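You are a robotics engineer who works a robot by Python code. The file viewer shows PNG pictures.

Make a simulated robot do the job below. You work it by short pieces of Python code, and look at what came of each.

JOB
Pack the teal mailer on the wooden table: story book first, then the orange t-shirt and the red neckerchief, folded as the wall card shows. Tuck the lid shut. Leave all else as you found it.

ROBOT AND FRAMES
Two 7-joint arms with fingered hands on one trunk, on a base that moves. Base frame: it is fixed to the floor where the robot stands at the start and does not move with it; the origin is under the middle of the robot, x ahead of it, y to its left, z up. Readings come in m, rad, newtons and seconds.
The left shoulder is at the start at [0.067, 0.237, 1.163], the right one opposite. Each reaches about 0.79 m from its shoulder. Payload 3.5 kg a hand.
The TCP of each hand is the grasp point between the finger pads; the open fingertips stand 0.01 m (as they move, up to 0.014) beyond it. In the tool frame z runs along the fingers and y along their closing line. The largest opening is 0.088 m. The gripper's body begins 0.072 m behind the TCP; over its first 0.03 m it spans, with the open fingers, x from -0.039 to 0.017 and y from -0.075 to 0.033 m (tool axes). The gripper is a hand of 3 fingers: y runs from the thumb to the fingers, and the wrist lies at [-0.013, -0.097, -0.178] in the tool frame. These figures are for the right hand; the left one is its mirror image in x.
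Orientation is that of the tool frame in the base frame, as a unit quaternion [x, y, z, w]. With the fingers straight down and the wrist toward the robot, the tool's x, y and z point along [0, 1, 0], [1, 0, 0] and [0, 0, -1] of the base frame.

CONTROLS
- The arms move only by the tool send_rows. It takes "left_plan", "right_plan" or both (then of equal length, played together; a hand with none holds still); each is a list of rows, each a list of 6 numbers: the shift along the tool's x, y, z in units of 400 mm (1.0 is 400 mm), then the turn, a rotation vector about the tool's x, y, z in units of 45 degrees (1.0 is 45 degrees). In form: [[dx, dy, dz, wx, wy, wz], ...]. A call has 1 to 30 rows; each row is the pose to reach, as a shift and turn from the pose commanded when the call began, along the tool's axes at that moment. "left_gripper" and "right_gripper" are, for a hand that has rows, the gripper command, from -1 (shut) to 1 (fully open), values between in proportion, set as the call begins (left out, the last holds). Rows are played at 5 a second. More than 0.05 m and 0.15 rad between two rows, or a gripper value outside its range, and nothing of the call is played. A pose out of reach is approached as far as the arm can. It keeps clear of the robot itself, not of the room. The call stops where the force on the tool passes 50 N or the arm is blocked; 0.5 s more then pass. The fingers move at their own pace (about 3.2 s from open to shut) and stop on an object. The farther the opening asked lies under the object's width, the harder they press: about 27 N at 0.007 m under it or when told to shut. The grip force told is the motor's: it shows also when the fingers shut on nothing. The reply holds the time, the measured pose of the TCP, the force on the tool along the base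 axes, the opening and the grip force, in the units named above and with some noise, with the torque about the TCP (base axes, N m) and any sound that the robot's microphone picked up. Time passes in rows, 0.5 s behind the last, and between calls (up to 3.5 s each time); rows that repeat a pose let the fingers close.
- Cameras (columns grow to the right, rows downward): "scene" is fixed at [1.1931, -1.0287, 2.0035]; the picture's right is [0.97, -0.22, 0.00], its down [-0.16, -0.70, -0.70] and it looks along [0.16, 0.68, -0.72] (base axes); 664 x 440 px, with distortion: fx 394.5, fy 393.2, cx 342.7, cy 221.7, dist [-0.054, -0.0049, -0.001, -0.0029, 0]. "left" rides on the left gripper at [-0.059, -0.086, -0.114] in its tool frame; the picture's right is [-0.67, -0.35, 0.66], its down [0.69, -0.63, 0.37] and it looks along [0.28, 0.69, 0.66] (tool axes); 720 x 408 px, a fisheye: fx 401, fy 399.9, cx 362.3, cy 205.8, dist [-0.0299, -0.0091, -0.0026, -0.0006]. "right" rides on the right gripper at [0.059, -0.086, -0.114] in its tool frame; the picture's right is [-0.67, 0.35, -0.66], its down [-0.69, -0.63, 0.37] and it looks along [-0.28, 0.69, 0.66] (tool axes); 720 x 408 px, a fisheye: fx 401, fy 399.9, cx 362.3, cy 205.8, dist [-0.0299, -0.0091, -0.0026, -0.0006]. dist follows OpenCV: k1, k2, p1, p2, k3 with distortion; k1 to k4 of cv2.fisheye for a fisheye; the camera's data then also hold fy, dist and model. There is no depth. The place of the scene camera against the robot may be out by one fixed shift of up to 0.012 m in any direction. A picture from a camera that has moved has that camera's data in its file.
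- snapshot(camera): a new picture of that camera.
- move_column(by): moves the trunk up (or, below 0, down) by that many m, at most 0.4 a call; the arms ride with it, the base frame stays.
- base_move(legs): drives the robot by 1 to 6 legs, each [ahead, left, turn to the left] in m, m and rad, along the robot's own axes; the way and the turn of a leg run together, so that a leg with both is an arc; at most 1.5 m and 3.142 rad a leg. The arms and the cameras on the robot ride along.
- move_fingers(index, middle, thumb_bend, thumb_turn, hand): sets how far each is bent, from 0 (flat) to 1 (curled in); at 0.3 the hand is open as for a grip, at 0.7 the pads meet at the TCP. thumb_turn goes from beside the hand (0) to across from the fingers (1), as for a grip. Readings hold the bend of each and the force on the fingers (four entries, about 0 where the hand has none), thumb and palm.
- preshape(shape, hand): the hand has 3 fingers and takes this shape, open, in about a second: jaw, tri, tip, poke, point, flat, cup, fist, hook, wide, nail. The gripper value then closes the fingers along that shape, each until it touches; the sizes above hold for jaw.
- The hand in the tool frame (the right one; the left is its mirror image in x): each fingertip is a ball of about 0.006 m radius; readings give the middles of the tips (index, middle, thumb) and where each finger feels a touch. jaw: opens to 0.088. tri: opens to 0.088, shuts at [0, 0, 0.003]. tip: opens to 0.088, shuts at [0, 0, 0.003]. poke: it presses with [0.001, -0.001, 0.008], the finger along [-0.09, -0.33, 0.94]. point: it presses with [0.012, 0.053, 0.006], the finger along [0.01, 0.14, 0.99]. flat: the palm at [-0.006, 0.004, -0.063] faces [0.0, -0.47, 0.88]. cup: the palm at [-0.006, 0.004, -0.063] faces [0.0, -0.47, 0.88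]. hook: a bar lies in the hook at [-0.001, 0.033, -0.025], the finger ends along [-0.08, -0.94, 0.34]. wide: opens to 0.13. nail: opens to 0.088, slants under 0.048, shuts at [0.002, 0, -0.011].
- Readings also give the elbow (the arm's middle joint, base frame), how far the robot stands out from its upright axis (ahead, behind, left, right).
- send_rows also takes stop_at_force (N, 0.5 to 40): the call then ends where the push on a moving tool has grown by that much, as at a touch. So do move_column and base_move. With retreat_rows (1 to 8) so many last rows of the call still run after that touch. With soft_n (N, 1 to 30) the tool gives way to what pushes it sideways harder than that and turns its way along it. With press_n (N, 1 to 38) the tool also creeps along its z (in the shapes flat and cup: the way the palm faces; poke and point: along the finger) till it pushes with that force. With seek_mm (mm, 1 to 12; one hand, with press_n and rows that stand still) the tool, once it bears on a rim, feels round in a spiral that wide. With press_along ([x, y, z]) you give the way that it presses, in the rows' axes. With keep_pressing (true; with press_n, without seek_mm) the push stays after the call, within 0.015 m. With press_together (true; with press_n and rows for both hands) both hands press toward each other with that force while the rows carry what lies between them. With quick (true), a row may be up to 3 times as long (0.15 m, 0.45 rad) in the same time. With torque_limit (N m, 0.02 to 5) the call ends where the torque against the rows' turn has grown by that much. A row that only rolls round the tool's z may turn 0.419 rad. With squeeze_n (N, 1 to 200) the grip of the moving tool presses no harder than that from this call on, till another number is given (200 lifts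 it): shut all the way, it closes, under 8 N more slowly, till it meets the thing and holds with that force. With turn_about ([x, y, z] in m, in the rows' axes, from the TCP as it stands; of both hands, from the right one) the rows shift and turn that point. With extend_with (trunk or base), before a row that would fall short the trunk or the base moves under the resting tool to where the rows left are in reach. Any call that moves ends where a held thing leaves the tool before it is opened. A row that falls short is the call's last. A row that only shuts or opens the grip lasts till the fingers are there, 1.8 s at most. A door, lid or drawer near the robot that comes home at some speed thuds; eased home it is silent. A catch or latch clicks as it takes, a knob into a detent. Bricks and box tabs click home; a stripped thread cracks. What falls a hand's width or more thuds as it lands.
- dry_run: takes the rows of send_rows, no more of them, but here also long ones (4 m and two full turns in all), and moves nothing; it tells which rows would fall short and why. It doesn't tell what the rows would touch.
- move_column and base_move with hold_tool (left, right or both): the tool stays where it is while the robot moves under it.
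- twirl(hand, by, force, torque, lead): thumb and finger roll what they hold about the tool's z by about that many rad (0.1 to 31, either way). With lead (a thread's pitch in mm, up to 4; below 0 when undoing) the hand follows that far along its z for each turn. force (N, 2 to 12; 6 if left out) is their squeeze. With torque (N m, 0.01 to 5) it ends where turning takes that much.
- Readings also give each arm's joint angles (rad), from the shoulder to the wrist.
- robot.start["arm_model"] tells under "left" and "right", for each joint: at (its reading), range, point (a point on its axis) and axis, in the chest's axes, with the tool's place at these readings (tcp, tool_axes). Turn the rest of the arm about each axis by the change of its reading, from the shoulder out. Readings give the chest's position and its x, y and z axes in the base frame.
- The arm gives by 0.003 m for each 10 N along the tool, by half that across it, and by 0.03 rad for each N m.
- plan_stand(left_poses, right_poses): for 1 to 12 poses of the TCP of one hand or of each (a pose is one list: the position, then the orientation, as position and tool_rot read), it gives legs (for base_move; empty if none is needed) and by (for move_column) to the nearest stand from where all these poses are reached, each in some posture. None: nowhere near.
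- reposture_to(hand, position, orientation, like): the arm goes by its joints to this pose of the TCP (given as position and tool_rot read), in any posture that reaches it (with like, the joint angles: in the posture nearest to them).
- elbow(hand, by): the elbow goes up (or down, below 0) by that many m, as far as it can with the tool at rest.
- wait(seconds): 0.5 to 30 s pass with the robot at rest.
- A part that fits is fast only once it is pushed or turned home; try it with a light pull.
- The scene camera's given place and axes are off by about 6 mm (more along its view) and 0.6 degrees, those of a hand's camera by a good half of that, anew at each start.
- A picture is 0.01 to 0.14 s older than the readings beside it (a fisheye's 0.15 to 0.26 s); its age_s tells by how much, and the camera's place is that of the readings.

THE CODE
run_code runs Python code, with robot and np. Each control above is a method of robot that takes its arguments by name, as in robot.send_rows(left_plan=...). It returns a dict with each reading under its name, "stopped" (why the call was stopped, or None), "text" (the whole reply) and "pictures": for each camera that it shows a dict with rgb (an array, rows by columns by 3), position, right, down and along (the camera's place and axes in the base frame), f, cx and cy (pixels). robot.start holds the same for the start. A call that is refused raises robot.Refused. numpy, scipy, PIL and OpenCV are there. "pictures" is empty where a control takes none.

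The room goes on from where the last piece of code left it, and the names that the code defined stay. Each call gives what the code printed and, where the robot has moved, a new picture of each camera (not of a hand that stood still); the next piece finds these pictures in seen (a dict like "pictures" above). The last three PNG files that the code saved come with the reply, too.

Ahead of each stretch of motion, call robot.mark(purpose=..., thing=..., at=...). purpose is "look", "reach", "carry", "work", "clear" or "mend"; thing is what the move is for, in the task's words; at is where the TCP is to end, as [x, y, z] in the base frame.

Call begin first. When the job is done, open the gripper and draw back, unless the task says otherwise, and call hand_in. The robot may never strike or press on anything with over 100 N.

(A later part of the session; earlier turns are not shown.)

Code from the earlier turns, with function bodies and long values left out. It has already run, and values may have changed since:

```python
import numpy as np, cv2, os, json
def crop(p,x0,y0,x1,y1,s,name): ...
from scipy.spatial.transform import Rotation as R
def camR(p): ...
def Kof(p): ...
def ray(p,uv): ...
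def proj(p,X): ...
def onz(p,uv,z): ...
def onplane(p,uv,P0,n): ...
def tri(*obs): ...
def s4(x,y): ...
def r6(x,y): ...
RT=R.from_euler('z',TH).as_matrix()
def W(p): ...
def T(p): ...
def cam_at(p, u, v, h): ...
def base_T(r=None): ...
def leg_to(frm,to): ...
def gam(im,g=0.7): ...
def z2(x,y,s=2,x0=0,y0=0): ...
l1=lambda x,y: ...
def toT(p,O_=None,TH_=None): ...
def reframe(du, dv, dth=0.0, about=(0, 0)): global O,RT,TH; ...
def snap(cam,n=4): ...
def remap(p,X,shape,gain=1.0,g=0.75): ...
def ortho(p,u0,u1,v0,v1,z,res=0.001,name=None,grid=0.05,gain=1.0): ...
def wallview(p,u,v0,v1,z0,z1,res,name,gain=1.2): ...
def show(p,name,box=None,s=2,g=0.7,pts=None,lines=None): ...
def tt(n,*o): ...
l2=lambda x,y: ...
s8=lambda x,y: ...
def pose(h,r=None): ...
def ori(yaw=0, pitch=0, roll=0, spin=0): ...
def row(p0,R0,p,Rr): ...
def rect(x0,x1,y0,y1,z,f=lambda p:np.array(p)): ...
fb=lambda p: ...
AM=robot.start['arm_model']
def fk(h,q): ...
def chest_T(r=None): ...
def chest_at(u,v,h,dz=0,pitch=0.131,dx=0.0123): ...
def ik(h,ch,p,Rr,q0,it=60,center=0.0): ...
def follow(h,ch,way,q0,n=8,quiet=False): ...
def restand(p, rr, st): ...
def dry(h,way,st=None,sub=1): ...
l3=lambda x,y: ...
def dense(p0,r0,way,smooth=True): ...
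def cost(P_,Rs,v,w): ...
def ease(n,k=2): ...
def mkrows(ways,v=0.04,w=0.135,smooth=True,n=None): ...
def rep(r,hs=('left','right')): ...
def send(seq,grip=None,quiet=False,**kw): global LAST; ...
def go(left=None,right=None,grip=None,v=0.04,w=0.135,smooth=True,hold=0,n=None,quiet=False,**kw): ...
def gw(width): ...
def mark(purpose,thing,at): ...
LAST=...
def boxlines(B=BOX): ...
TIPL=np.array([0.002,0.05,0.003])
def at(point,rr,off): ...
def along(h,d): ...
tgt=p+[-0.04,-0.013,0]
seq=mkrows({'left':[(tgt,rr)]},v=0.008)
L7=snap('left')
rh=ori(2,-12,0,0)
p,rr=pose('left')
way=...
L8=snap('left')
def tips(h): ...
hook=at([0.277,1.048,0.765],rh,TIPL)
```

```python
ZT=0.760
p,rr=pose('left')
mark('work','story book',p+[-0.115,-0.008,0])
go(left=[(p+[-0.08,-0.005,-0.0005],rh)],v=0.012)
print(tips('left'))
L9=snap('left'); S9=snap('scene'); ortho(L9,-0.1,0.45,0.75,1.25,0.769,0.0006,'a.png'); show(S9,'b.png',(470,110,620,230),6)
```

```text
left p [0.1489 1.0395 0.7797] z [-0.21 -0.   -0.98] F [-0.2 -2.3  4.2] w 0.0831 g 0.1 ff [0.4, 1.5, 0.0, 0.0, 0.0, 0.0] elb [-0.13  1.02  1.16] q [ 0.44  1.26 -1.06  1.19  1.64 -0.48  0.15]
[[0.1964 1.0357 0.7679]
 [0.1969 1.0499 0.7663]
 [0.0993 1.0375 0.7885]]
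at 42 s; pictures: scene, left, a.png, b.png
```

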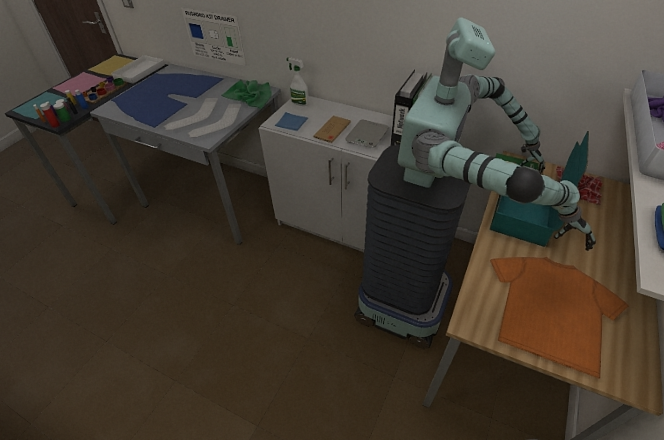

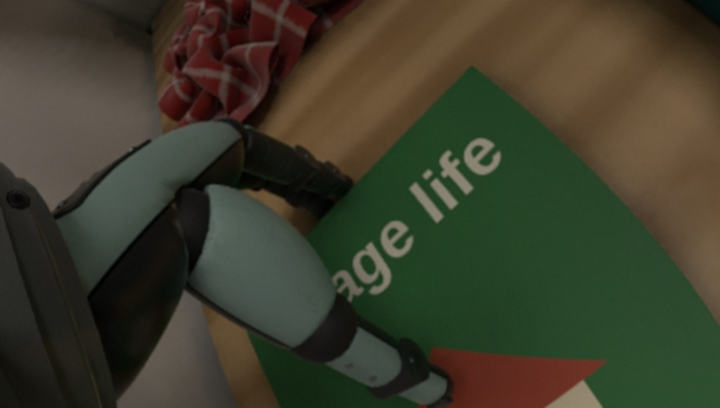

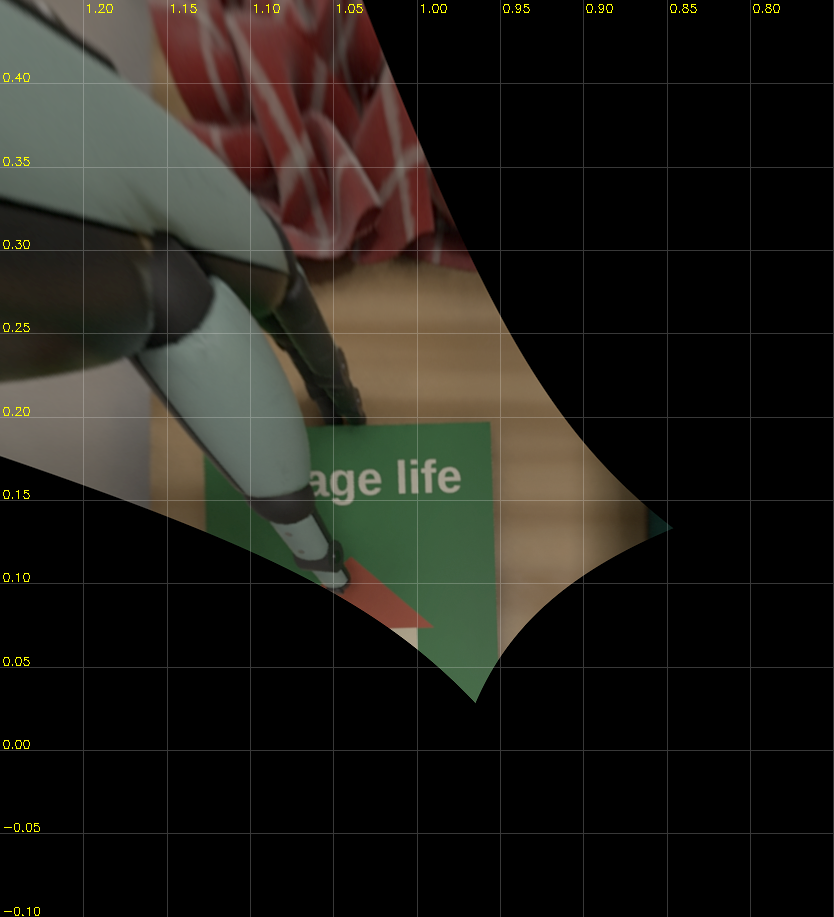

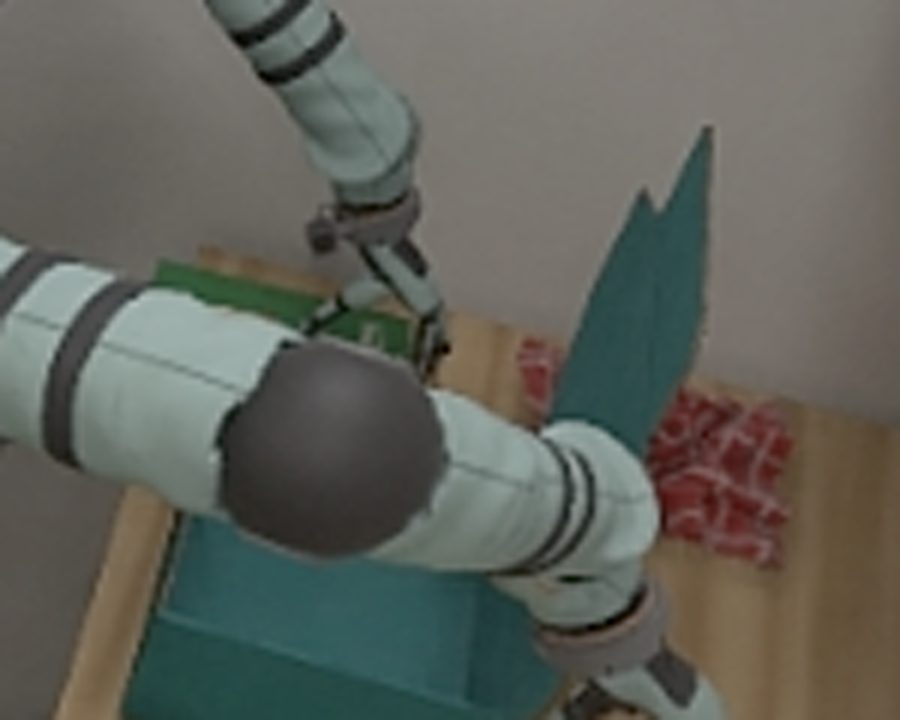

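```python
p,rr=pose('left')
go(left=[(p+[-0.044,-0.003,-0.0005],rh)],v=0.012,quiet=True)
p,rr=pose('left'); print(tips('left'))
rg_=ori(30,68,0,180); G=np.array([-0.028,0.998,0.765])
mark('reach','story book',G)
r=robot.move_column(by=0.06); LAST=r
p,rr=pose('left')
way=[([0.06,0.99,0.87],ori(12,12,0,75)),([-0.04,0.985,0.865],ori(28,45,0,175))]
dry('left',way+[([-0.072,0.975,0.79],ori(30,60,0,180)),(G,rg_)])
go(left=way,w=0.14)
L10=snap('left'); ortho(L10,-0.3,0.3,0.7,1.25,0.769,0.0006,'a.png')
```

```text
[[0.1496 1.033  0.7673]
 [0.1527 1.0471 0.7664]
 [0.055  1.0346 0.7884]]
every row is in reach
left fingertips at the last pose, as now bent (base frame): [[2.205, 0.312, 0.718], [2.203, 0.298, 0.718], [2.24, 0.302, 0.811]]
left p [-0.0401  0.9858  0.8661] z [ 0.62  0.33 -0.71] F [-0.8  3.2  0.1] w 0.0852 g 0.0 ff [0.0, 0.0, 0.0, 0.0, 0.0, 0.0] elb [-0.28  1.04  1.26] q [-0.42  1.38 -0.46  1.99  1.06 -0.9  -1.74]
at 49 s; pictures: scene, right, left, a.png
```

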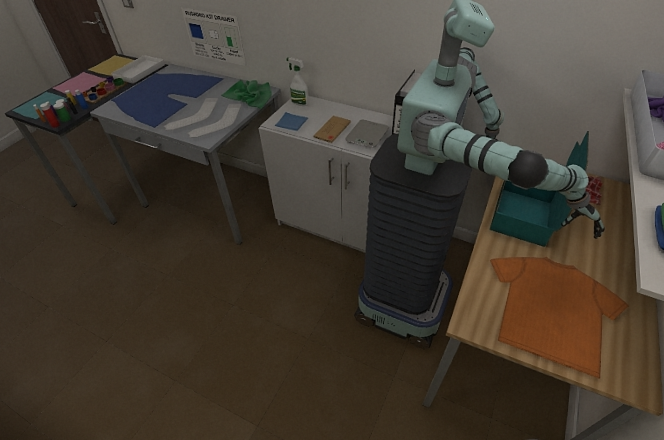

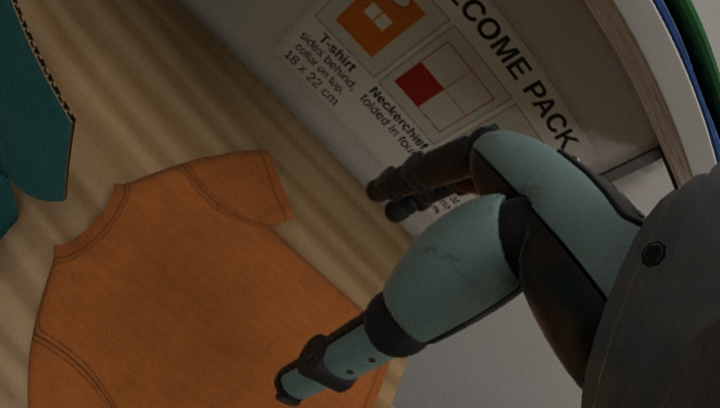

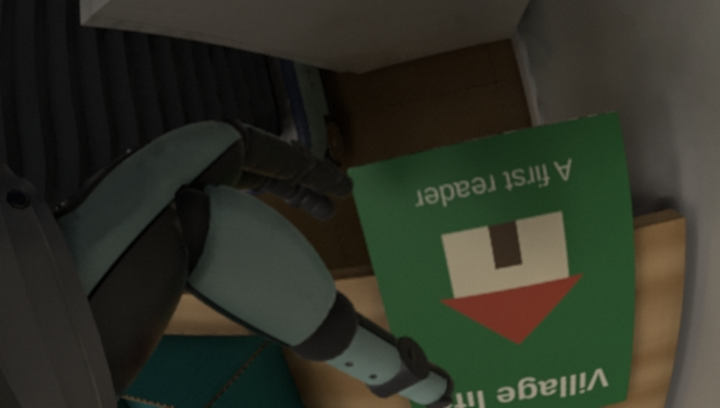

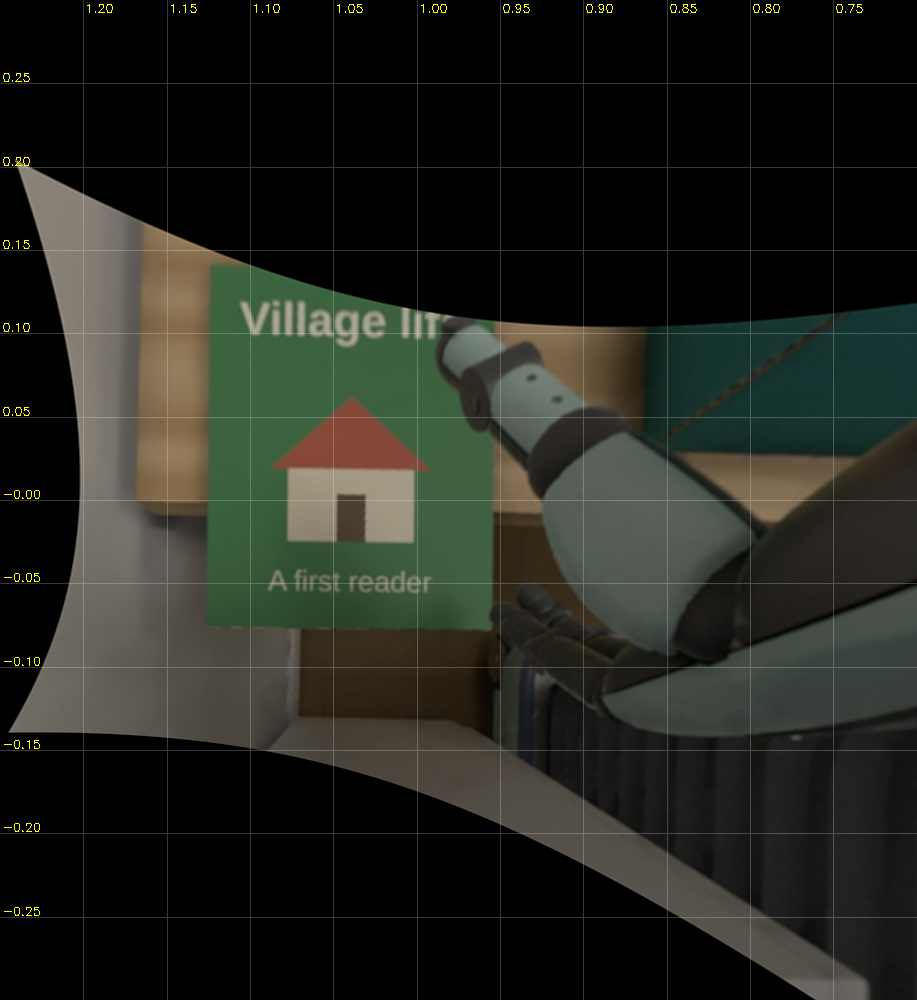

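```python
def ik_elb(h,ch,p,Rr,q0,elb,it=150,wt=0.5):
    cp,cR=ch; pt=cR.T@(np.array(p)-cp); Rt=cR.T@Rr.as_matrix(); et=cR.T@(np.array(elb)-cp); q=np.array(q0,float); rg=np.array(AM[h]['range'])
    for k in range(it):
        x,M,pts,axs=fk(h,q); e=np.r_[pt-x,0.25*R.from_matrix(Rt@M.T).as_rotvec()]
        J=np.r_[np.cross(axs,x-pts).T,0.25*axs.T]; Jp=J.T@np.linalg.inv(J@J.T+1e-4*np.eye(6))
        Je=np.zeros((3,7)); Je[:,:3]=np.cross(axs[:3],pts[3]-pts[:3]).T
        dq=Jp@e
        if k<it-20: dq=dq+(np.eye(7)-Jp@J)@(Je.T@(et-pts[3]))*wt*20
        n=np.abs(dq).max()+1e-9; q=np.clip(q+dq*min(1,0.15/n),rg[:,0]+0.05,rg[:,1]-0.05)
    x,M,pts,axs=fk(h,q)
    return q,np.linalg.norm(pt-x),np.linalg.norm(R.from_matrix(Rt@M.T).as_rotvec()),pts@cR.T+cp
ch=chest_T(); qL=LAST['left_joint angles']
print(fk('left',qL)[2]@ch[1].T+ch[0])
rg_=ori(30,62,0,180); G=np.array([-0.033,0.998,0.765]); PG=np.array([-0.078,0.972,0.79])
print('min-norm'); follow('left',ch,[(PG,ori(30,58,0,180)),(G,rg_)],qL)
for elb in ([-0.2,1.05,1.2],[-0.12,1.02,1.2],[-0.03,0.95,1.2]):
    q,e,er,pts=ik_elb('left',ch,PG,ori(30,58,0,180),qL,elb); print(q.round(2),round(e,4),round(er,3),pts[3].round(3),pts[5].round(3))
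    follow('left',ch,[(G,rg_),([0.0,0.98,0.92],rg_),([0.12,0.8,1.0],ori(-60,70,0,180)),([0.15,0.75,0.86],ori(-60,55,0,180))],q)
```

```text
[[-0.2404  0.6792  1.3209]
 [-0.2479  0.7461  1.3226]
 [-0.2648  0.8339  1.3093]
 [-0.2852  1.0389  1.2564]
 [-0.2213  1.0293  1.1855]
 [-0.0912  0.9541  1.0622]
 [-0.0829  0.9554  1.0078]]
min-norm
[-0.078  0.972  0.79 ] q [-0.54  0.98 -0.46  1.83  0.37 -0.84 -1.63] err 0.000 elb [-0.35  0.98  1.17] wr [-0.16  0.91  0.97]
[-0.033  0.998  0.765] q [-0.39  0.92 -0.49  1.62  0.33 -0.73 -1.69] err 0.000 elb [-0.32  0.98  1.14] wr [-0.12  0.93  0.93]
[ 0.16  1.33 -1.51  1.85  0.05 -0.84 -0.67] 0.0 0.0 [-0.206  1.031  1.223] [-0.158  0.911  0.966]
[-0.033  0.998  0.765] q [ 0.2   1.24 -1.49  1.64  0.01 -0.74 -0.69] err 0.000 elb [-0.19  1.02  1.2 ] wr [-0.12  0.93  0.93]
[0.   0.98 0.92] q [ 0.4   1.65 -1.49  2.19  0.39 -0.92 -0.84] err 0.000 elb [-0.19  1.05  1.32] wr [-0.09  0.91  1.09]
[0.12 0.8  1.  ] q [ 1.65  1.4  -2.54  2.    0.45  0.14 -2.42] err 0.014 elb [-0.06  0.99  1.41] wr [0.05 0.91 1.15]
[0.15 0.75 0.86] q [ 1.38  0.88 -2.42  1.66  0.66 -0.09 -2.25] err 0.000 elb [0.03 0.9  1.31] wr [0.09 0.82 1.04]
[ 0.64  1.25 -2.17  1.84 -0.05 -0.93 -0.19] 0.0 0.0 [-0.123  1.014  1.233] [-0.158  0.911  0.966]
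[-0.033  0.998  0.765] q [ 0.64  1.16 -2.13  1.63 -0.09 -0.84 -0.17] err 0.000 elb [-0.11  1.    1.21] wr [-0.12  0.93  0.93]
[0.   0.98 0.92] q [ 1.06  1.58 -2.27  2.18  0.23 -0.9  -0.53] err 0.000 elb [-0.13  1.03  1.35] wr [-0.09  0.91  1.09]
[0.12 0.8  1.  ] q [ 1.54  1.47 -2.38  2.01 -0.44  0.14 -1.57] err 0.000 elb [-0.08  1.    1.39] wr [0.04 0.91 1.15]
[0.15 0.75 0.86] q [ 1.42  0.83 -2.51  1.66 -0.2  -0.08 -1.34] err 0.000 elb [0.04 0.89 1.32] wr [0.09 0.82 1.04]
[ 0.86  1.1  -2.52  1.83 -0.07 -1.02  0.12] 0.0 0.0 [-0.07   0.985  1.23 ] [-0.158  0.911  0.966]
[-0.033  0.998  0.765] q [ 0.83  1.02 -2.48  1.62 -0.1  -0.92  0.15] err 0.000 elb [-0.06  0.97  1.21] wr [-0.12  0.93  0.93]
[0.   0.98 0.92] q [ 1.27  1.49 -2.54  2.17  0.15 -0.91 -0.36] err 0.000 elb [-0.1   1.02  1.36] wr [-0.09  0.91  1.09]
[0.12 0.8  1.  ] q [ 1.49  1.49 -2.32  2.01 -0.67  0.15 -1.36] err 0.000 elb [-0.09  1.01  1.39] wr [0.04 0.91 1.15]
[0.15 0.75 0.86] q [ 1.43  0.82 -2.53  1.66 -0.43 -0.08 -1.09] err 0.000 elb [0.05 0.89 1.32] wr [0.09 0.82 1.04]
at 49 s; pictures: none, as the robot has not moved
```

```python
PG=np.array([-0.080,0.970,0.797]); rpg=ori(30,58,0,180)
q,e,er,pts=ik_elb('left',ch,PG,rpg,qL,[-0.13,1.02,1.2]); print(q.round(2),pts[3])
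ok=True
for s in np.linspace(0,1,9):
    x,M,pt,_=fk('left',np.array(qL)+(q-qL)*s); X=ch[1]@x+ch[0]; M=ch[1]@M; f=X+M@TIPL
    print(X.round(3),'finger',f.round(3),'elb',(ch[1]@pt[3]+ch[0]).round(2))
    if f[2]<0.785 and f[0]>-0.09: ok=False
def repost(h,p,rr,like=None):
    global LAST
    a=dict(hand=h,position=W(p).tolist(),orientation=(R.from_matrix(RT)*rr).as_quat().tolist())
    if like is not None: a['like']=[float(x) for x in like]
    LAST=robot.reposture_to(**a); rep(LAST,(h,))
if ok: repost('left',PG,rpg,q)
```

```text
[ 0.61  1.28 -2.12  1.88 -0.04 -0.94 -0.24] [-0.1319  1.0187  1.2377]
[-0.043  0.985  0.868] finger [-0.069  0.964  0.83 ] elb [-0.29  1.04  1.26]
[-0.052  0.973  0.844] finger [-0.078  0.952  0.807] elb [-0.27  1.04  1.24]
[-0.061  0.963  0.826] finger [-0.087  0.943  0.788] elb [-0.25  1.04  1.23]
[-0.068  0.955  0.811] finger [-0.093  0.936  0.772] elb [-0.23  1.03  1.23]
[-0.073  0.95   0.801] finger [-0.097  0.932  0.761] elb [-0.21  1.03  1.22]
[-0.076  0.949  0.794] finger [-0.1    0.932  0.753] elb [-0.19  1.03  1.22]
[-0.079  0.952  0.792] finger [-0.101  0.936  0.749] elb [-0.17  1.03  1.22]
[-0.08   0.959  0.792] finger [-0.101  0.944  0.749] elb [-0.15  1.02  1.23]
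[-0.08   0.97   0.797] finger [-0.1    0.956  0.753] elb [-0.13  1.02  1.24]
left p [-0.0799  0.9703  0.7974] z [ 0.73  0.42 -0.53] F [-1.3  2.8  1.4] w 0.0852 g 0.0 ff [0.0, 0.0, 0.0, 0.0, 0.0, 0.0] elb [-0.14  1.02  1.24] q [ 0.57  1.3  -2.07  1.89 -0.04 -0.93 -0.27]
at 52 s; pictures: scene, left
```

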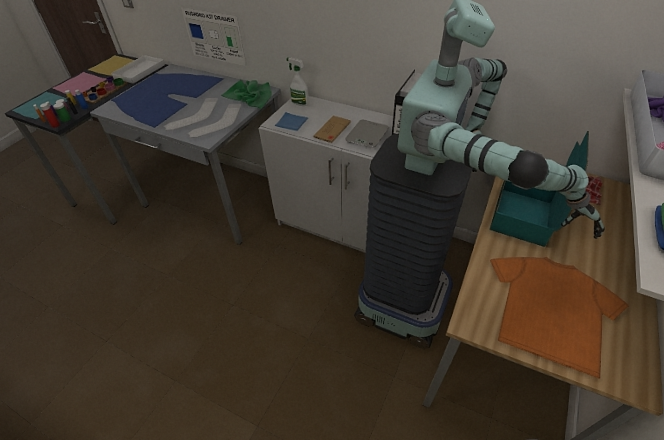

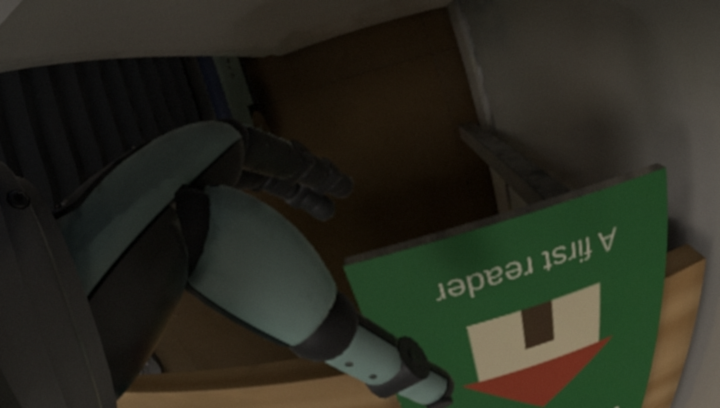

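```python
L11=snap('left')
tt('nr',(L11,(346,265)),(L10,(350,168)));tt('nl',(L11,(666,168)),(L10,(619,112)))
print(onz(L11,[(346,265),(666,168)],0.769),onz(L11,[(118,395),(300,373),(705,258)],0.76))
rg_=ori(30,70,0,180); G=np.array([-0.032,0.998,0.7645])
go(left=[([-0.064,0.98,0.772],ori(30,66,0,180)),(G,rg_)],v=0.02,w=0.08,grip={'left':gw(0.07)})
if T(LAST['left_elbow'])[0]>-0.22 and not LAST['stopped']:
    r=send({'left':[(G,rg_)]*6},grip={'left':-1})
    print(LAST['left_fingertips'],LAST['left_bend'],tips('left'))
```

```text
nr [-0.0777  0.9578  0.773 ] [[2.2, -1.3], [-1.7, 0.7]]
nl [-0.0737  1.1295  0.7621] [[0.7, -0.9], [-0.6, 0.9]]
[[-0.0754  0.9556  0.769 ]
 [-0.0766  1.1235  0.769 ]] [[ 0.0011  0.7314  0.76  ]
 [-0.0084  0.903   0.76  ]
 [-0.0011  1.1701  0.76  ]]
left p [-0.0317  0.9977  0.7644] z [ 0.82  0.47 -0.34] F [-0.4  1.1  0.9] w 0.0708 g 0.0 ff [0.1, 0.1, 0.1, 0.0, 0.0, 0.0] elb [-0.14  1.    1.19] q [ 0.47  1.15 -1.96  1.61 -0.14 -1.02 -0.15]
left p [-0.0322  0.9981  0.7651] z [ 0.81  0.47 -0.34] F [0.3 2.7 0.9] w 0.0321 g 0.0 ff [0.0, 0.0, 0.0, 0.0, 0.1, 0.0] elb [-0.14  1.    1.19] q [ 0.47  1.16 -1.95  1.61 -0.15 -1.01 -0.14]
[[-0.0053, 0.0191, 0.0028], [0.0097, 0.0186, 0.0032], [-0.0004, -0.0274, 0.0025]] [0.58, 0.59, 0.53, 1.0] [[-0.0382  1.0007  0.7462]
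 [-0.0302  0.9879  0.7466]
 [-0.0223  1.0043  0.79  ]]
at 55 s; pictures: scene, left
```

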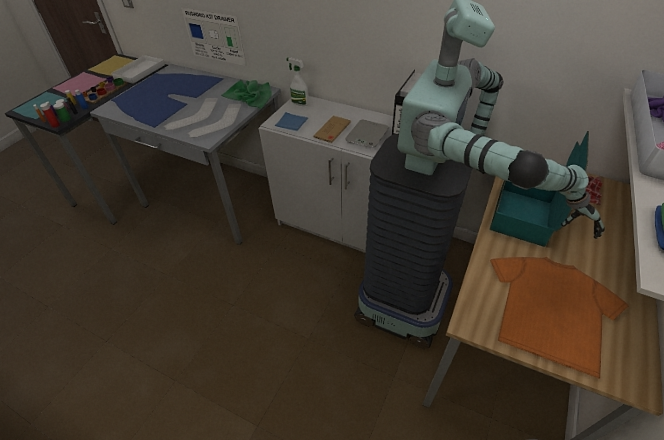

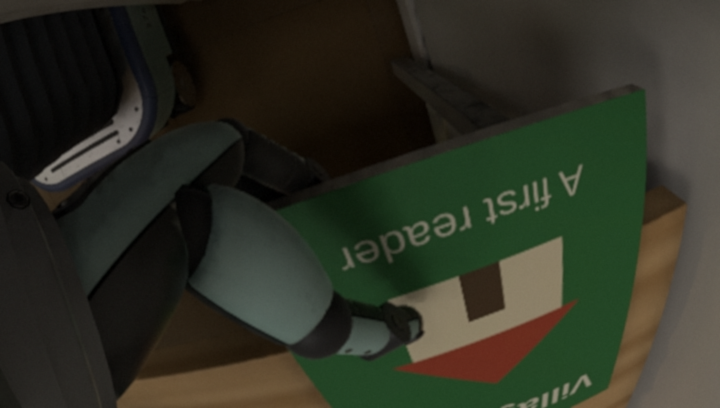

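```python
r=robot.wait(seconds=0.6); LAST=r; rep(r,('left',)); print(LAST['left_fingertips'],LAST['left_bend'],tips('left'))
print([k for k in r])
```

```text
left p [-0.032   0.9982  0.765 ] z [ 0.82  0.47 -0.34] F [-0.2  3.4  0.3] w 0.0042 g 27.1 ff [14.5, 10.4, 0.0, 0.0, 24.4, 0.0] elb [-0.14  1.    1.19] q [ 0.46  1.15 -1.95  1.61 -0.15 -1.01 -0.14]
[[-0.0044, 0.0071, 0.002], [0.0105, 0.0064, 0.0039], [0.0006, -0.0093, 0.0019]] [0.7, 0.68, 0.67, 1.0] [[-0.0347  1.0017  0.7576]
 [-0.0255  0.9898  0.7577]
 [-0.0274  1.0002  0.7731]]
['stopped', 'text', 'time_s', 'left_position', 'left_tool_rot', 'left_contact_force', 'left_mean force', 'left_ft_torque', 'left_width', 'left_finger_force', 'left_shape', 'left_bend', 'left_finger forces', 'left_fingertips', 'left_touch', 'left_joint angles', 'left_elbow', 'right_position', 'right_tool_rot', 'right_contact_force', 'right_mean force', 'right_ft_torque', 'right_width', 'right_finger_force', 'right_shape', 'right_bend', 'right_finger forces', 'right_fingertips', 'right_joint angles', 'right_elbow', 'trunk travel left (down, up)', 'robot x, y, heading', 'stands out', 'chest position', 'chest axes', 'pictures']
at 56 s; pictures: scene, left
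```

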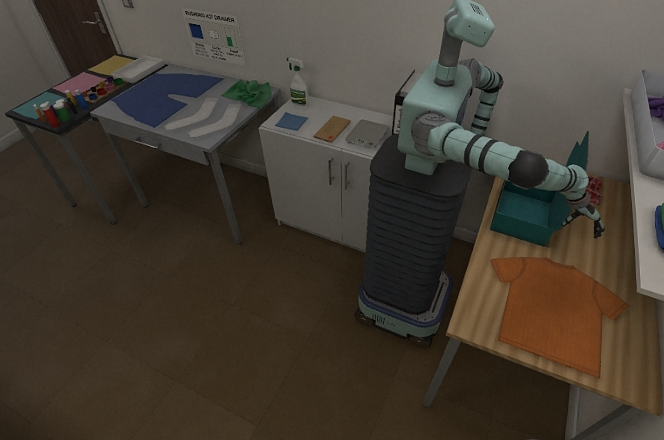

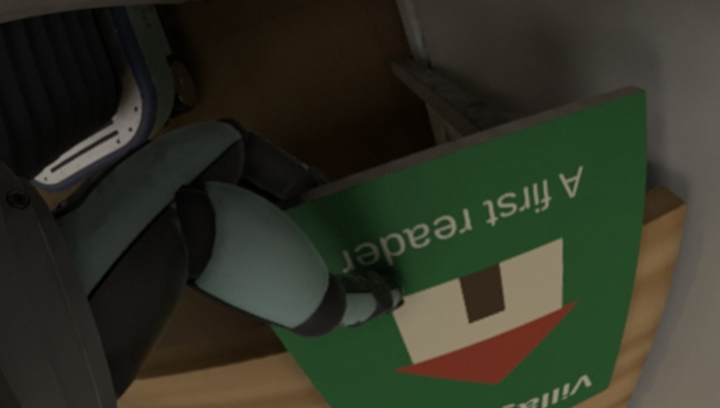

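```python
print(LAST['left_touch'])
mark('carry','story book',[0.15,0.74,0.87])
go(left=[(G+[0.002,0,0.02],rg_),(G+[0.035,0.0,0.085],rg_)],v=0.02)
print(LAST.get('left_touch'),LAST['left_fingertips'])
L12=snap('left'); S12=snap('scene'); show(S12,'b.png',(470,110,620,230),6)
```

```text
[[-0.0039, 0.004, 0.0015], [0.0109, 0.004, 0.0038], [-0.0002, -0.0055, 0.0026]]
left p [0.0033 0.9984 0.8493] z [ 0.81  0.47 -0.35] F [-1.2  2.1 -3.4] w 0.0024 g 26.8 ff [16.2, 9.6, 0.0, 0.0, 24.0, 0.1] elb [-0.13  1.03  1.27] q [ 0.66  1.39 -1.99  1.92 -0.   -1.01 -0.31]
[[-0.0054, 0.0039, 0.0025], [0.0089, 0.001, 0.0023], [-0.0012, -0.0063, 0.0023]] [[-0.0038, 0.0053, 0.0018], [0.0099, 0.0044, 0.0029], [-0.0023, -0.0102, 0.0018]]
at 58 s; pictures: scene, left, b.png
```

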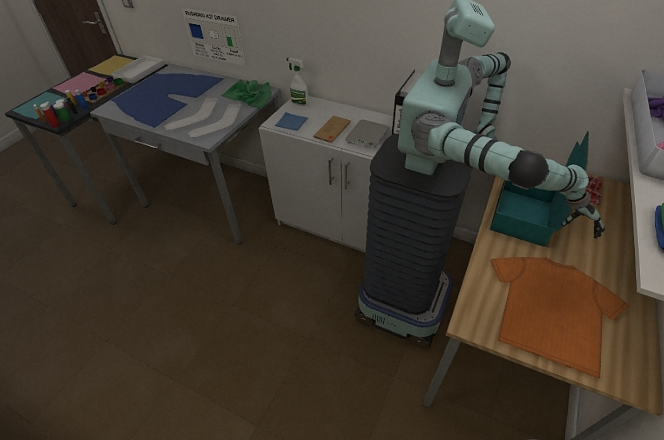

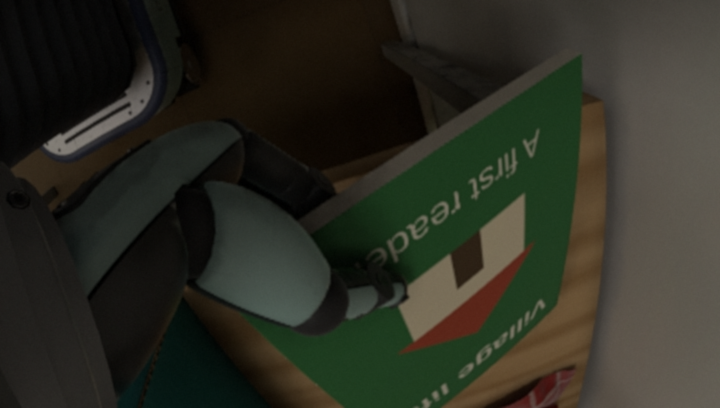

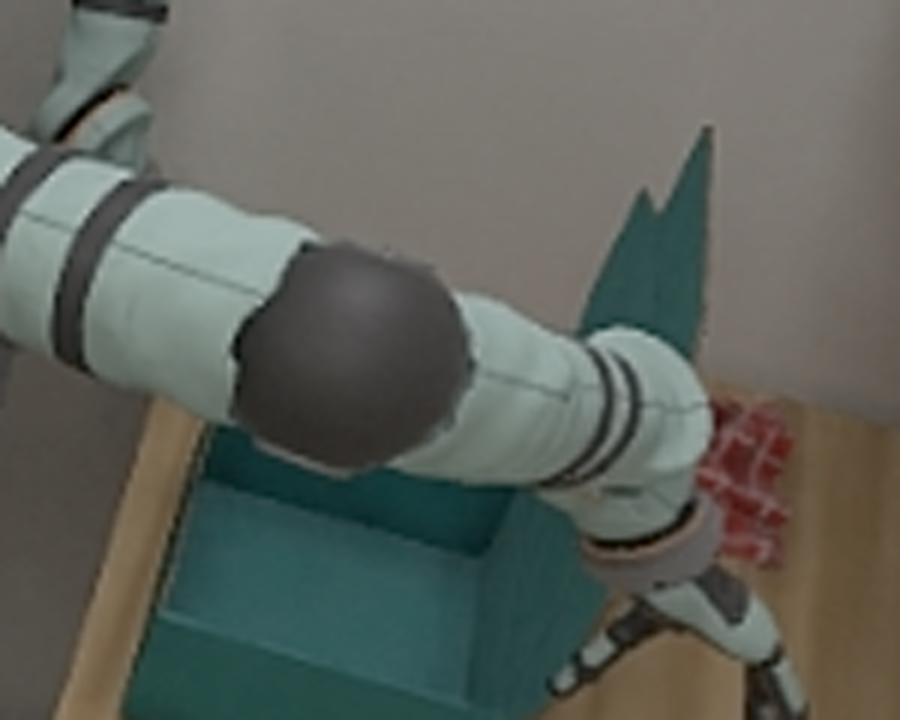

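```python
from scipy.optimize import least_squares
# book frame: x along the length from the near edge, y to the left from the middle, z=0 on the cover
BK={'nl':(0,0.085),'nr':(0,-0.085),'fl':(0.214,0.085),'fr':(0.214,-0.085),'rl':(0.095,0.0475),'ra':(0.138,0),'rr':(0.095,-0.0475),'hl':(0.051,0.0385),'hr':(0.051,-0.0385),
    'dtl':(0.079,0.0085),'dtr':(0.079,-0.0085),'dbl':(0.051,0.0085),'dbr':(0.051,-0.0085)}
def pnp(p,obs,x0):
    M=np.array([list(BK[k])+[0] for k in obs]); U=np.array(list(obs.values()),float)
    f=lambda x:(proj(p,R.from_rotvec(x[3:]).apply(M)+x[:3])-U).ravel()
    s=least_squares(f,x0); print('rms',np.sqrt((s.fun**2).mean()).round(2)); return s.x
def bookc(x): return R.from_rotvec(x[3:]).apply([list(BK[k])+[0] for k in ('nl','nr','fr','fl')])+x[:3]
xb=pnp(L12,{'nl':(581,56),'fl':(556,306),'rl':(535,241),'ra':(479,338),'rr':(400,353),'hl':(525,194),'dbl':(479,231),'dtl':(483,268),'dtr':(458,291),'dbr':(452,252)},[-0.03,1.04,0.87,0,0.5,0])
print(bookc(xb)); p,rr=pose('left'); Rk=R.from_rotvec(xb[3:])
print('tcp in book',Rk.inv().apply(p-xb[:3]),'normal',Rk.apply([0,0,1]),'normal in tool',rr.inv().apply(Rk.apply([0,0,1])))
print('corners in tool',rr.inv().apply(bookc(xb)-p))
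show(L12,'a.png',(200,30,640,408),3,pts=Rk.apply([list(v)+[0] for v in BK.values()])+xb[:3])
```

```text
rms 1.35
[[-0.0482  1.1169  0.8147]
 [-0.0316  0.9604  0.8789]
 [ 0.177   0.9629  0.8312]
 [ 0.1604  1.1194  0.7669]]
tcp in book [ 0.0411 -0.0422 -0.0047] normal [0.2011 0.39   0.8986] normal in tool [-0.2349 -0.9714  0.034 ]
corners in tool [[-0.1285  0.0271  0.0256]
 [ 0.0155 -0.0106 -0.0565]
 [ 0.1175 -0.0287  0.1308]
 [-0.0265  0.009   0.2129]]
at 58 s; pictures: a.png
```

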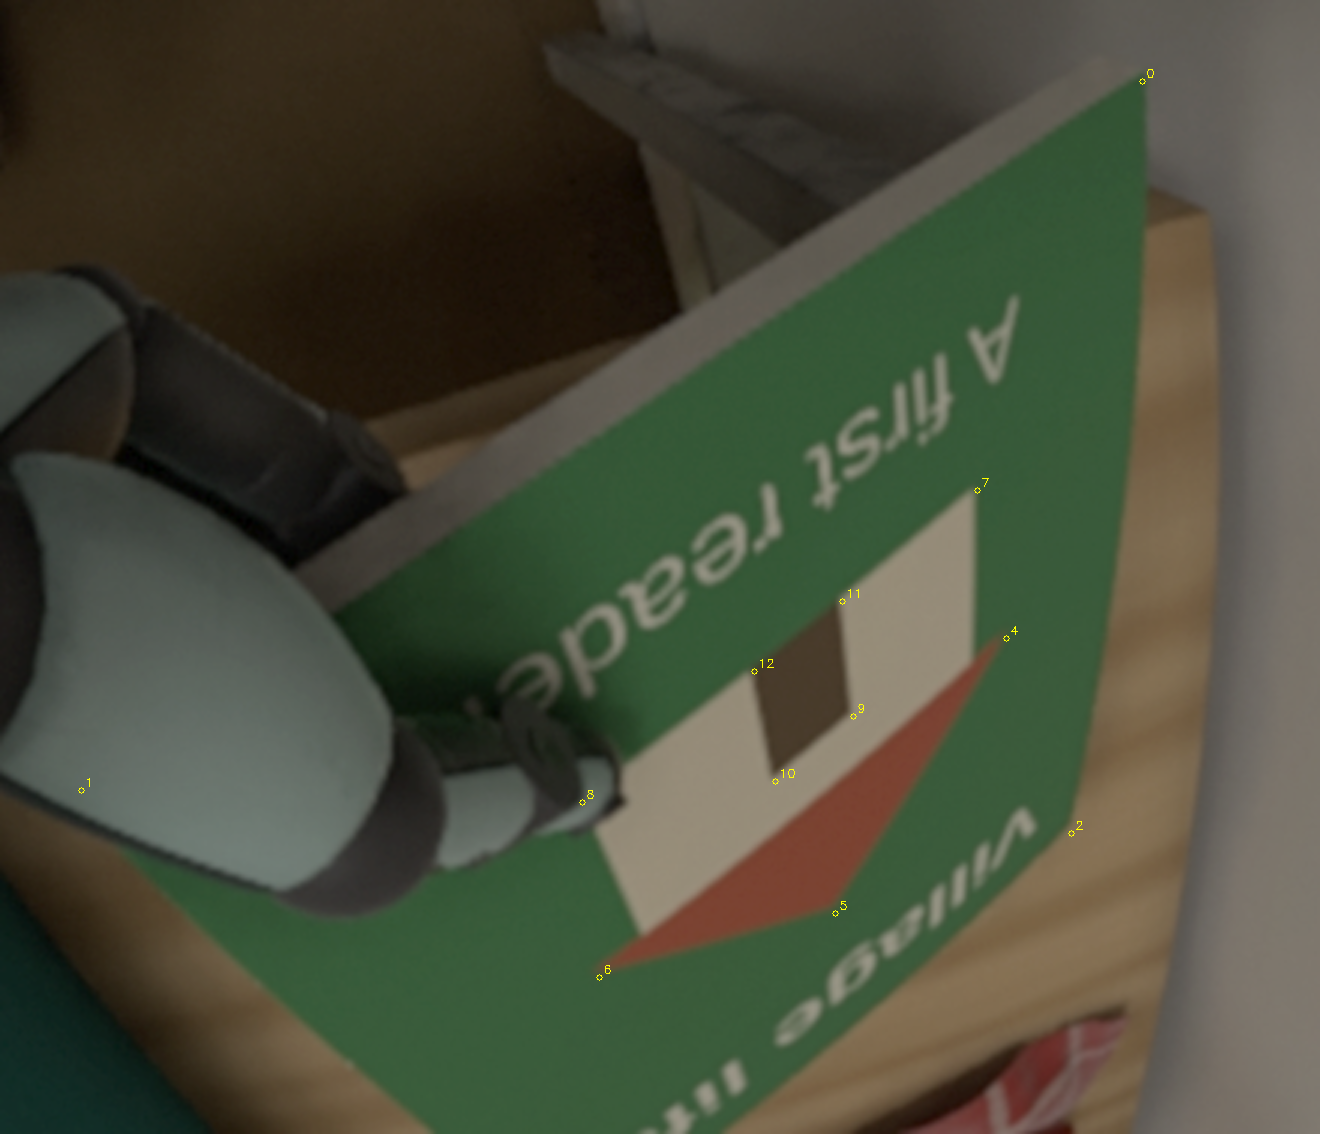

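```python
way=[([0.055,1.01,0.925],ori(22,54,0,180)),([0.085,0.985,1.01],ori(5,44,0,180))]
dry('left',way+[([0.12,0.86,1.085],ori(-35,43,0,180)),([0.14,0.73,1.08],ori(-50,43,0,180)),([0.14,0.70,0.97],ori(-50,43,0,180)),([0.125,0.76,0.84],ori(-55,43,0,180))])
go(left=way,v=0.022,w=0.08)
print(LAST.get('left_touch'),LAST['left_fingertips'])
L13=snap('left'); show(L13,'a.png',(200,0,720,408),2.5)
```

```text
every row is in reach
left fingertips at the last pose, as now bent (base frame): [[2.198, 0.025, 0.834], [2.184, 0.023, 0.834], [2.195, 0.013, 0.844]]
left p [0.0841 0.9846 1.0106] z [ 0.69  0.06 -0.72] F [ 0.6  3.4 -0.8] w 0.0024 g 26.8 ff [15.2, 12.5, 0.1, 0.1, 26.3, 0.0] elb [-0.17  1.03  1.41] q [ 1.44  1.79 -2.12  2.03  1.64 -0.82 -2.3 ]
[[-0.0042, 0.0018, 0.0026], [0.0085, 0.0013, 0.0028], [0.0011, -0.0067, 0.0016]] [[-0.0035, 0.0049, 0.0026], [0.0099, 0.0044, 0.0029], [-0.0003, -0.0095, 0.002]]
at 61 s; pictures: scene, left, a.png
```

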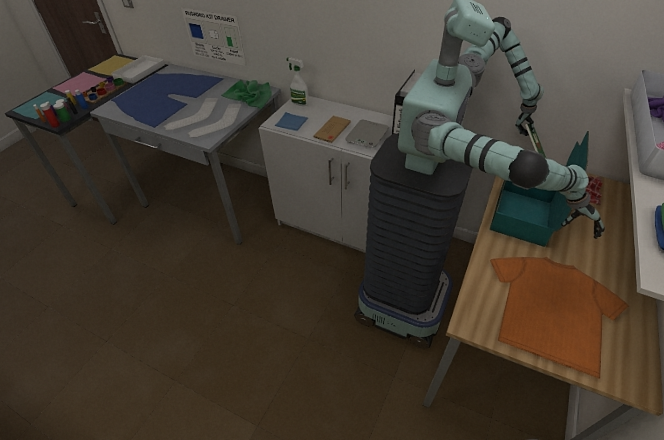

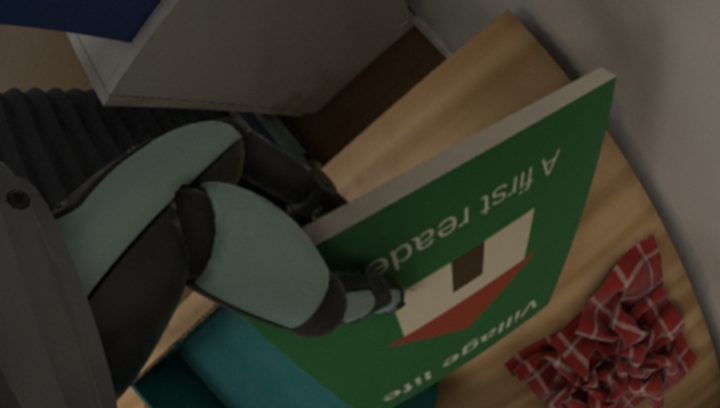

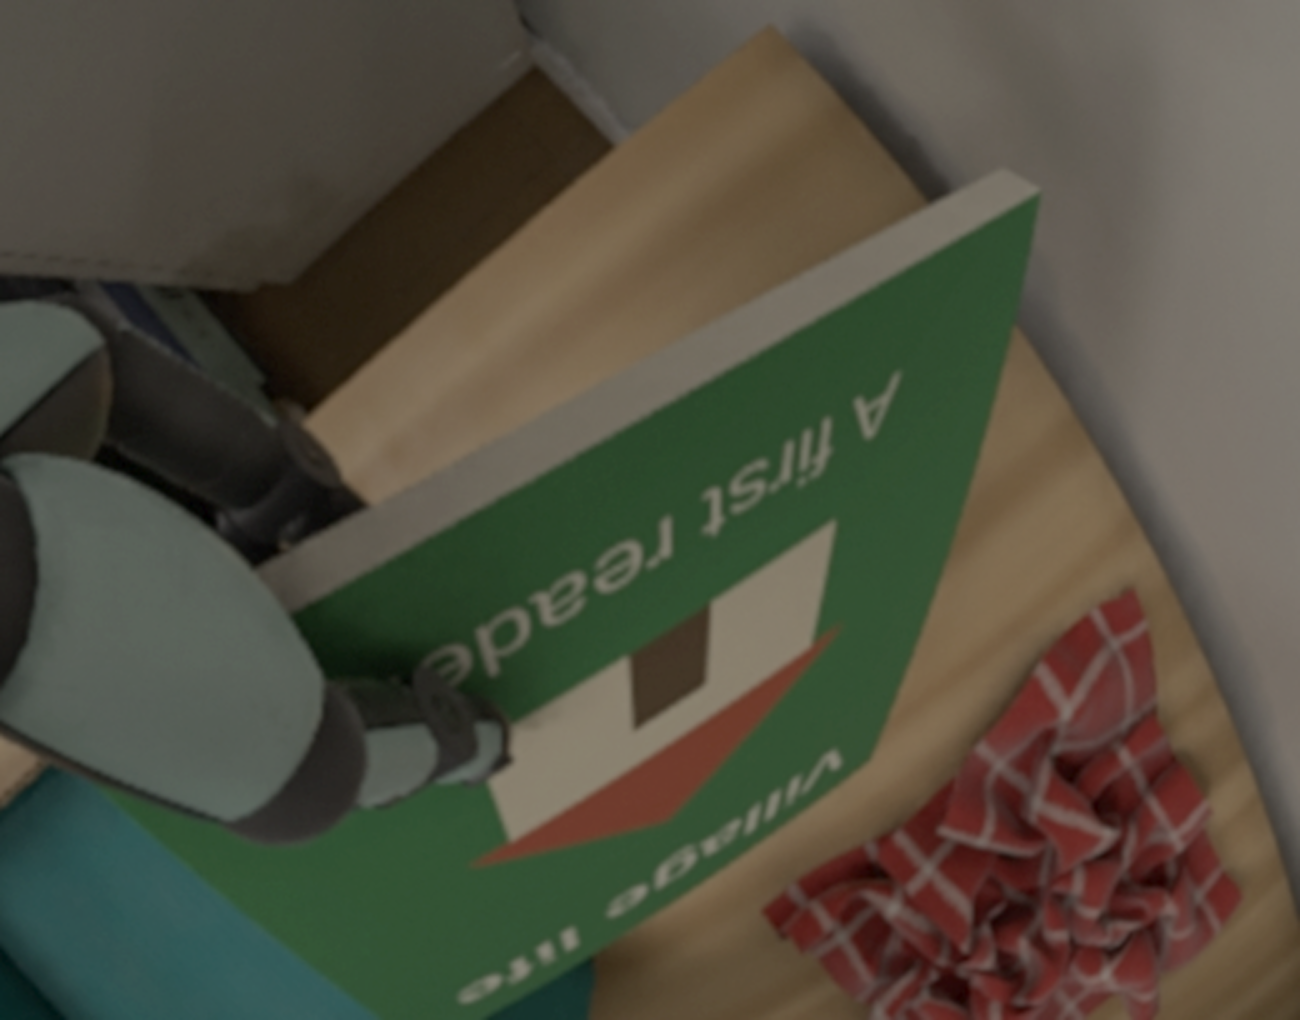

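```python
f=lambda x,y:z2(x,y,2.5,200,0)
xb=pnp(L13,{'nl':f(1041,193),'fl':f(872,757),'rl':f(843,624),'ra':f(676,818),'rr':f(470,865),'hl':f(836,519),'dbl':f(711,600),'dtl':f(706,683),'dtr':f(635,731),'dbr':f(628,655)},[0.06,1.04,1.03,0,0.9,0])
print(bookc(xb)); p,rr=pose('left'); Rk=R.from_rotvec(xb[3:])
print('tcp in book',Rk.inv().apply(p-xb[:3]),'normal',Rk.apply([0,0,1]),'normal in tool',rr.inv().apply(Rk.apply([0,0,1])))
CT=rr.inv().apply(bookc(xb)-p); print(CT)
for hd in (-40,-50,-55,-60):
  for pt in (44,55):
    print(hd,pt,ori(hd,pt,0,180).apply(CT).round(3).tolist())
ortho(L13,0.2,0.6,0.85,1.25,0.77,0.0005,'a.png')
```

```text
rms 0.74
[[0.0868 1.1149 0.9881]
 [0.0545 0.9636 1.0587]
 [0.1849 0.8698 0.9174]
 [0.2172 1.021  0.8468]]
tcp in book [ 0.0406 -0.0408 -0.0047] normal [0.7698 0.1277 0.6254] normal in tool [-0.0614 -0.9938  0.093 ]
[[-0.1295  0.0057  0.0261]
 [ 0.0182 -0.0111 -0.0563]
 [ 0.1233 -0.0002  0.1298]
 [-0.0245  0.0166  0.2122]]
-40 44 [[0.094, 0.09, -0.023], [-0.036, 0.006, 0.048], [-0.01, -0.152, -0.093], [0.119, -0.068, -0.164]]
-40 55 [[0.097, 0.088, -0.02], [-0.042, 0.012, 0.041], [0.002, -0.163, -0.074], [0.142, -0.087, -0.135]]
-50 44 [[0.108, 0.073, -0.023], [-0.034, 0.012, 0.048], [-0.036, -0.148, -0.093], [0.106, -0.088, -0.164]]
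-50 55 [[0.111, 0.069, -0.02], [-0.04, 0.019, 0.041], [-0.026, -0.161, -0.074], [0.124, -0.11, -0.135]]
-55 44 [[0.114, 0.063, -0.023], [-0.033, 0.015, 0.048], [-0.049, -0.145, -0.093], [0.098, -0.097, -0.164]]
-55 55 [[0.116, 0.059, -0.02], [-0.038, 0.022, 0.041], [-0.04, -0.158, -0.074], [0.114, -0.121, -0.135]]
-60 44 [[0.119, 0.053, -0.023], [-0.031, 0.018, 0.048], [-0.062, -0.14, -0.093], [0.089, -0.105, -0.164]]
-60 55 [[0.121, 0.049, -0.02], [-0.036, 0.025, 0.041], [-0.054, -0.154, -0.074], [0.103, -0.13, -0.135]]
at 61 s; pictures: a.png
```

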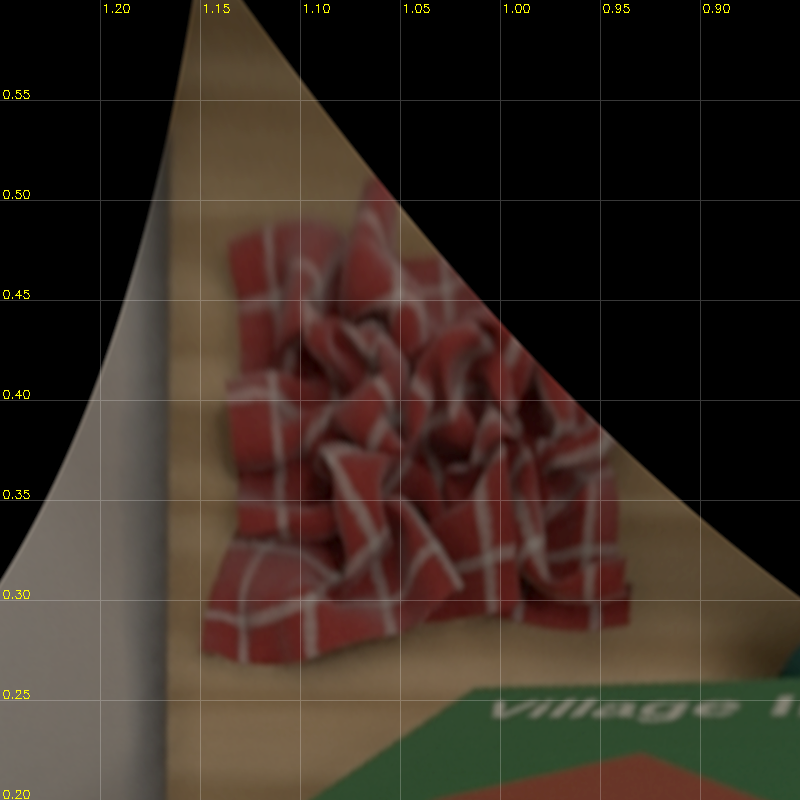

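```python
rb=ori(-55,44,0,180)
way=[([0.10,0.95,1.055],ori(-15,44,0,180)),([0.125,0.84,1.065],ori(-48,44,0,180)),([0.134,0.755,1.035],rb),([0.136,0.742,0.955],rb)]
seq=mkrows({'left':way},v=0.028,w=0.09)
for p,rr in seq['left']:
    c=p+rr.apply(CT); print(p.round(3),'fl',c[3].round(3),'fr',c[2].round(3),'nl',c[0].round(3))
dry('left',way+[([0.125,0.75,0.845],ori(-57,48,0,180))])
```

```text
[0.086 0.982 1.017] fl [0.22  1.013 0.853] fr [0.182 0.863 0.924] nl [0.094 1.112 0.995]
[0.089 0.977 1.028] fl [0.225 0.999 0.864] fr [0.177 0.852 0.935] nl [0.105 1.106 1.006]
[0.093 0.968 1.041] fl [0.23  0.978 0.877] fr [0.17  0.836 0.948] nl [0.12  1.096 1.019]
[0.097 0.959 1.051] fl [0.234 0.957 0.886] fr [0.162 0.821 0.957] nl [0.135 1.083 1.028]
[0.101 0.948 1.055] fl [0.238 0.935 0.891] fr [0.154 0.805 0.962] nl [0.149 1.069 1.033]
[0.105 0.936 1.058] fl [0.24  0.911 0.894] fr [0.145 0.789 0.965] nl [0.164 1.052 1.035]
[0.108 0.922 1.06 ] fl [0.241 0.885 0.896] fr [0.136 0.772 0.967] nl [0.177 1.032 1.038]
[0.112 0.906 1.062] fl [0.241 0.858 0.898] fr [0.127 0.754 0.969] nl [0.191 1.01  1.039]
[0.116 0.889 1.063] fl [0.241 0.83  0.899] fr [0.118 0.736 0.97 ] nl [0.203 0.986 1.041]
[0.12  0.87  1.064] fl [0.239 0.801 0.9  ] fr [0.108 0.718 0.971] nl [0.215 0.959 1.042]
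[0.123 0.85  1.065] fl [0.236 0.771 0.901] fr [0.099 0.699 0.972] nl [0.226 0.931 1.042]
[0.127 0.827 1.064] fl [0.234 0.741 0.9  ] fr [0.093 0.678 0.971] nl [0.234 0.901 1.041]
[0.129 0.801 1.058] fl [0.234 0.711 0.894] fr [0.091 0.653 0.965] nl [0.239 0.872 1.036]
[0.132 0.775 1.049] fl [0.233 0.682 0.885] fr [0.089 0.629 0.956] nl [0.243 0.842 1.026]
[0.134 0.754 1.034] fl [0.232 0.657 0.869] fr [0.085 0.61  0.94 ] nl [0.248 0.817 1.011]
[0.135 0.747 1.008] fl [0.233 0.65  0.844] fr [0.086 0.602 0.915] nl [0.249 0.81  0.985]
[0.136 0.743 0.981] fl [0.234 0.646 0.817] fr [0.087 0.598 0.888] nl [0.25  0.806 0.958]
[0.136 0.742 0.963] fl [0.234 0.645 0.799] fr [0.087 0.597 0.87 ] nl [0.25  0.805 0.94 ]
[0.136 0.742 0.955] fl [0.234 0.645 0.791] fr [0.087 0.597 0.862] nl [0.25  0.805 0.932]
every row is in reach
left fingertips at the last pose, as now bent (base frame): [[2.192, 0.015, 0.839], [2.178, 0.015, 0.839], [2.188, 0.006, 0.85]]
at 61 s; pictures: scene
```

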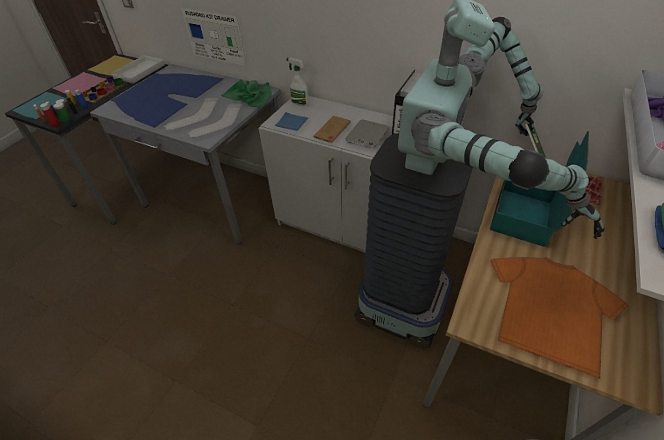

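```python
r=send(seq)
L14=snap('left'); p,rr=pose('left'); c=p+rr.apply(CT); print(c)
show(L14,'a.png',None,2,lines=[(c[i],c[(i+1)%4]) for i in range(4)]+rect(0.048,0.272,0.569,0.847,0.865)+rect(0.048,0.272,0.569,0.847,0.763))
```

```text
left p [0.1371 0.7413 0.9546] z [ 0.4  -0.57 -0.72] F [-1.2  0.7 -1.7] w 0.0021 g 27.1 ff [17.1, 10.9, 0.0, 0.1, 24.4, 0.0] elb [-0.01  0.96  1.35] q [ 1.39  1.18 -2.    2.02  1.48 -0.84 -2.65]
[[0.251  0.8044 0.9317]
 [0.1043 0.7563 1.0029]
 [0.088  0.5966 0.8615]
 [0.2347 0.6446 0.7902]]
at 65 s; pictures: scene, left, a.png
```

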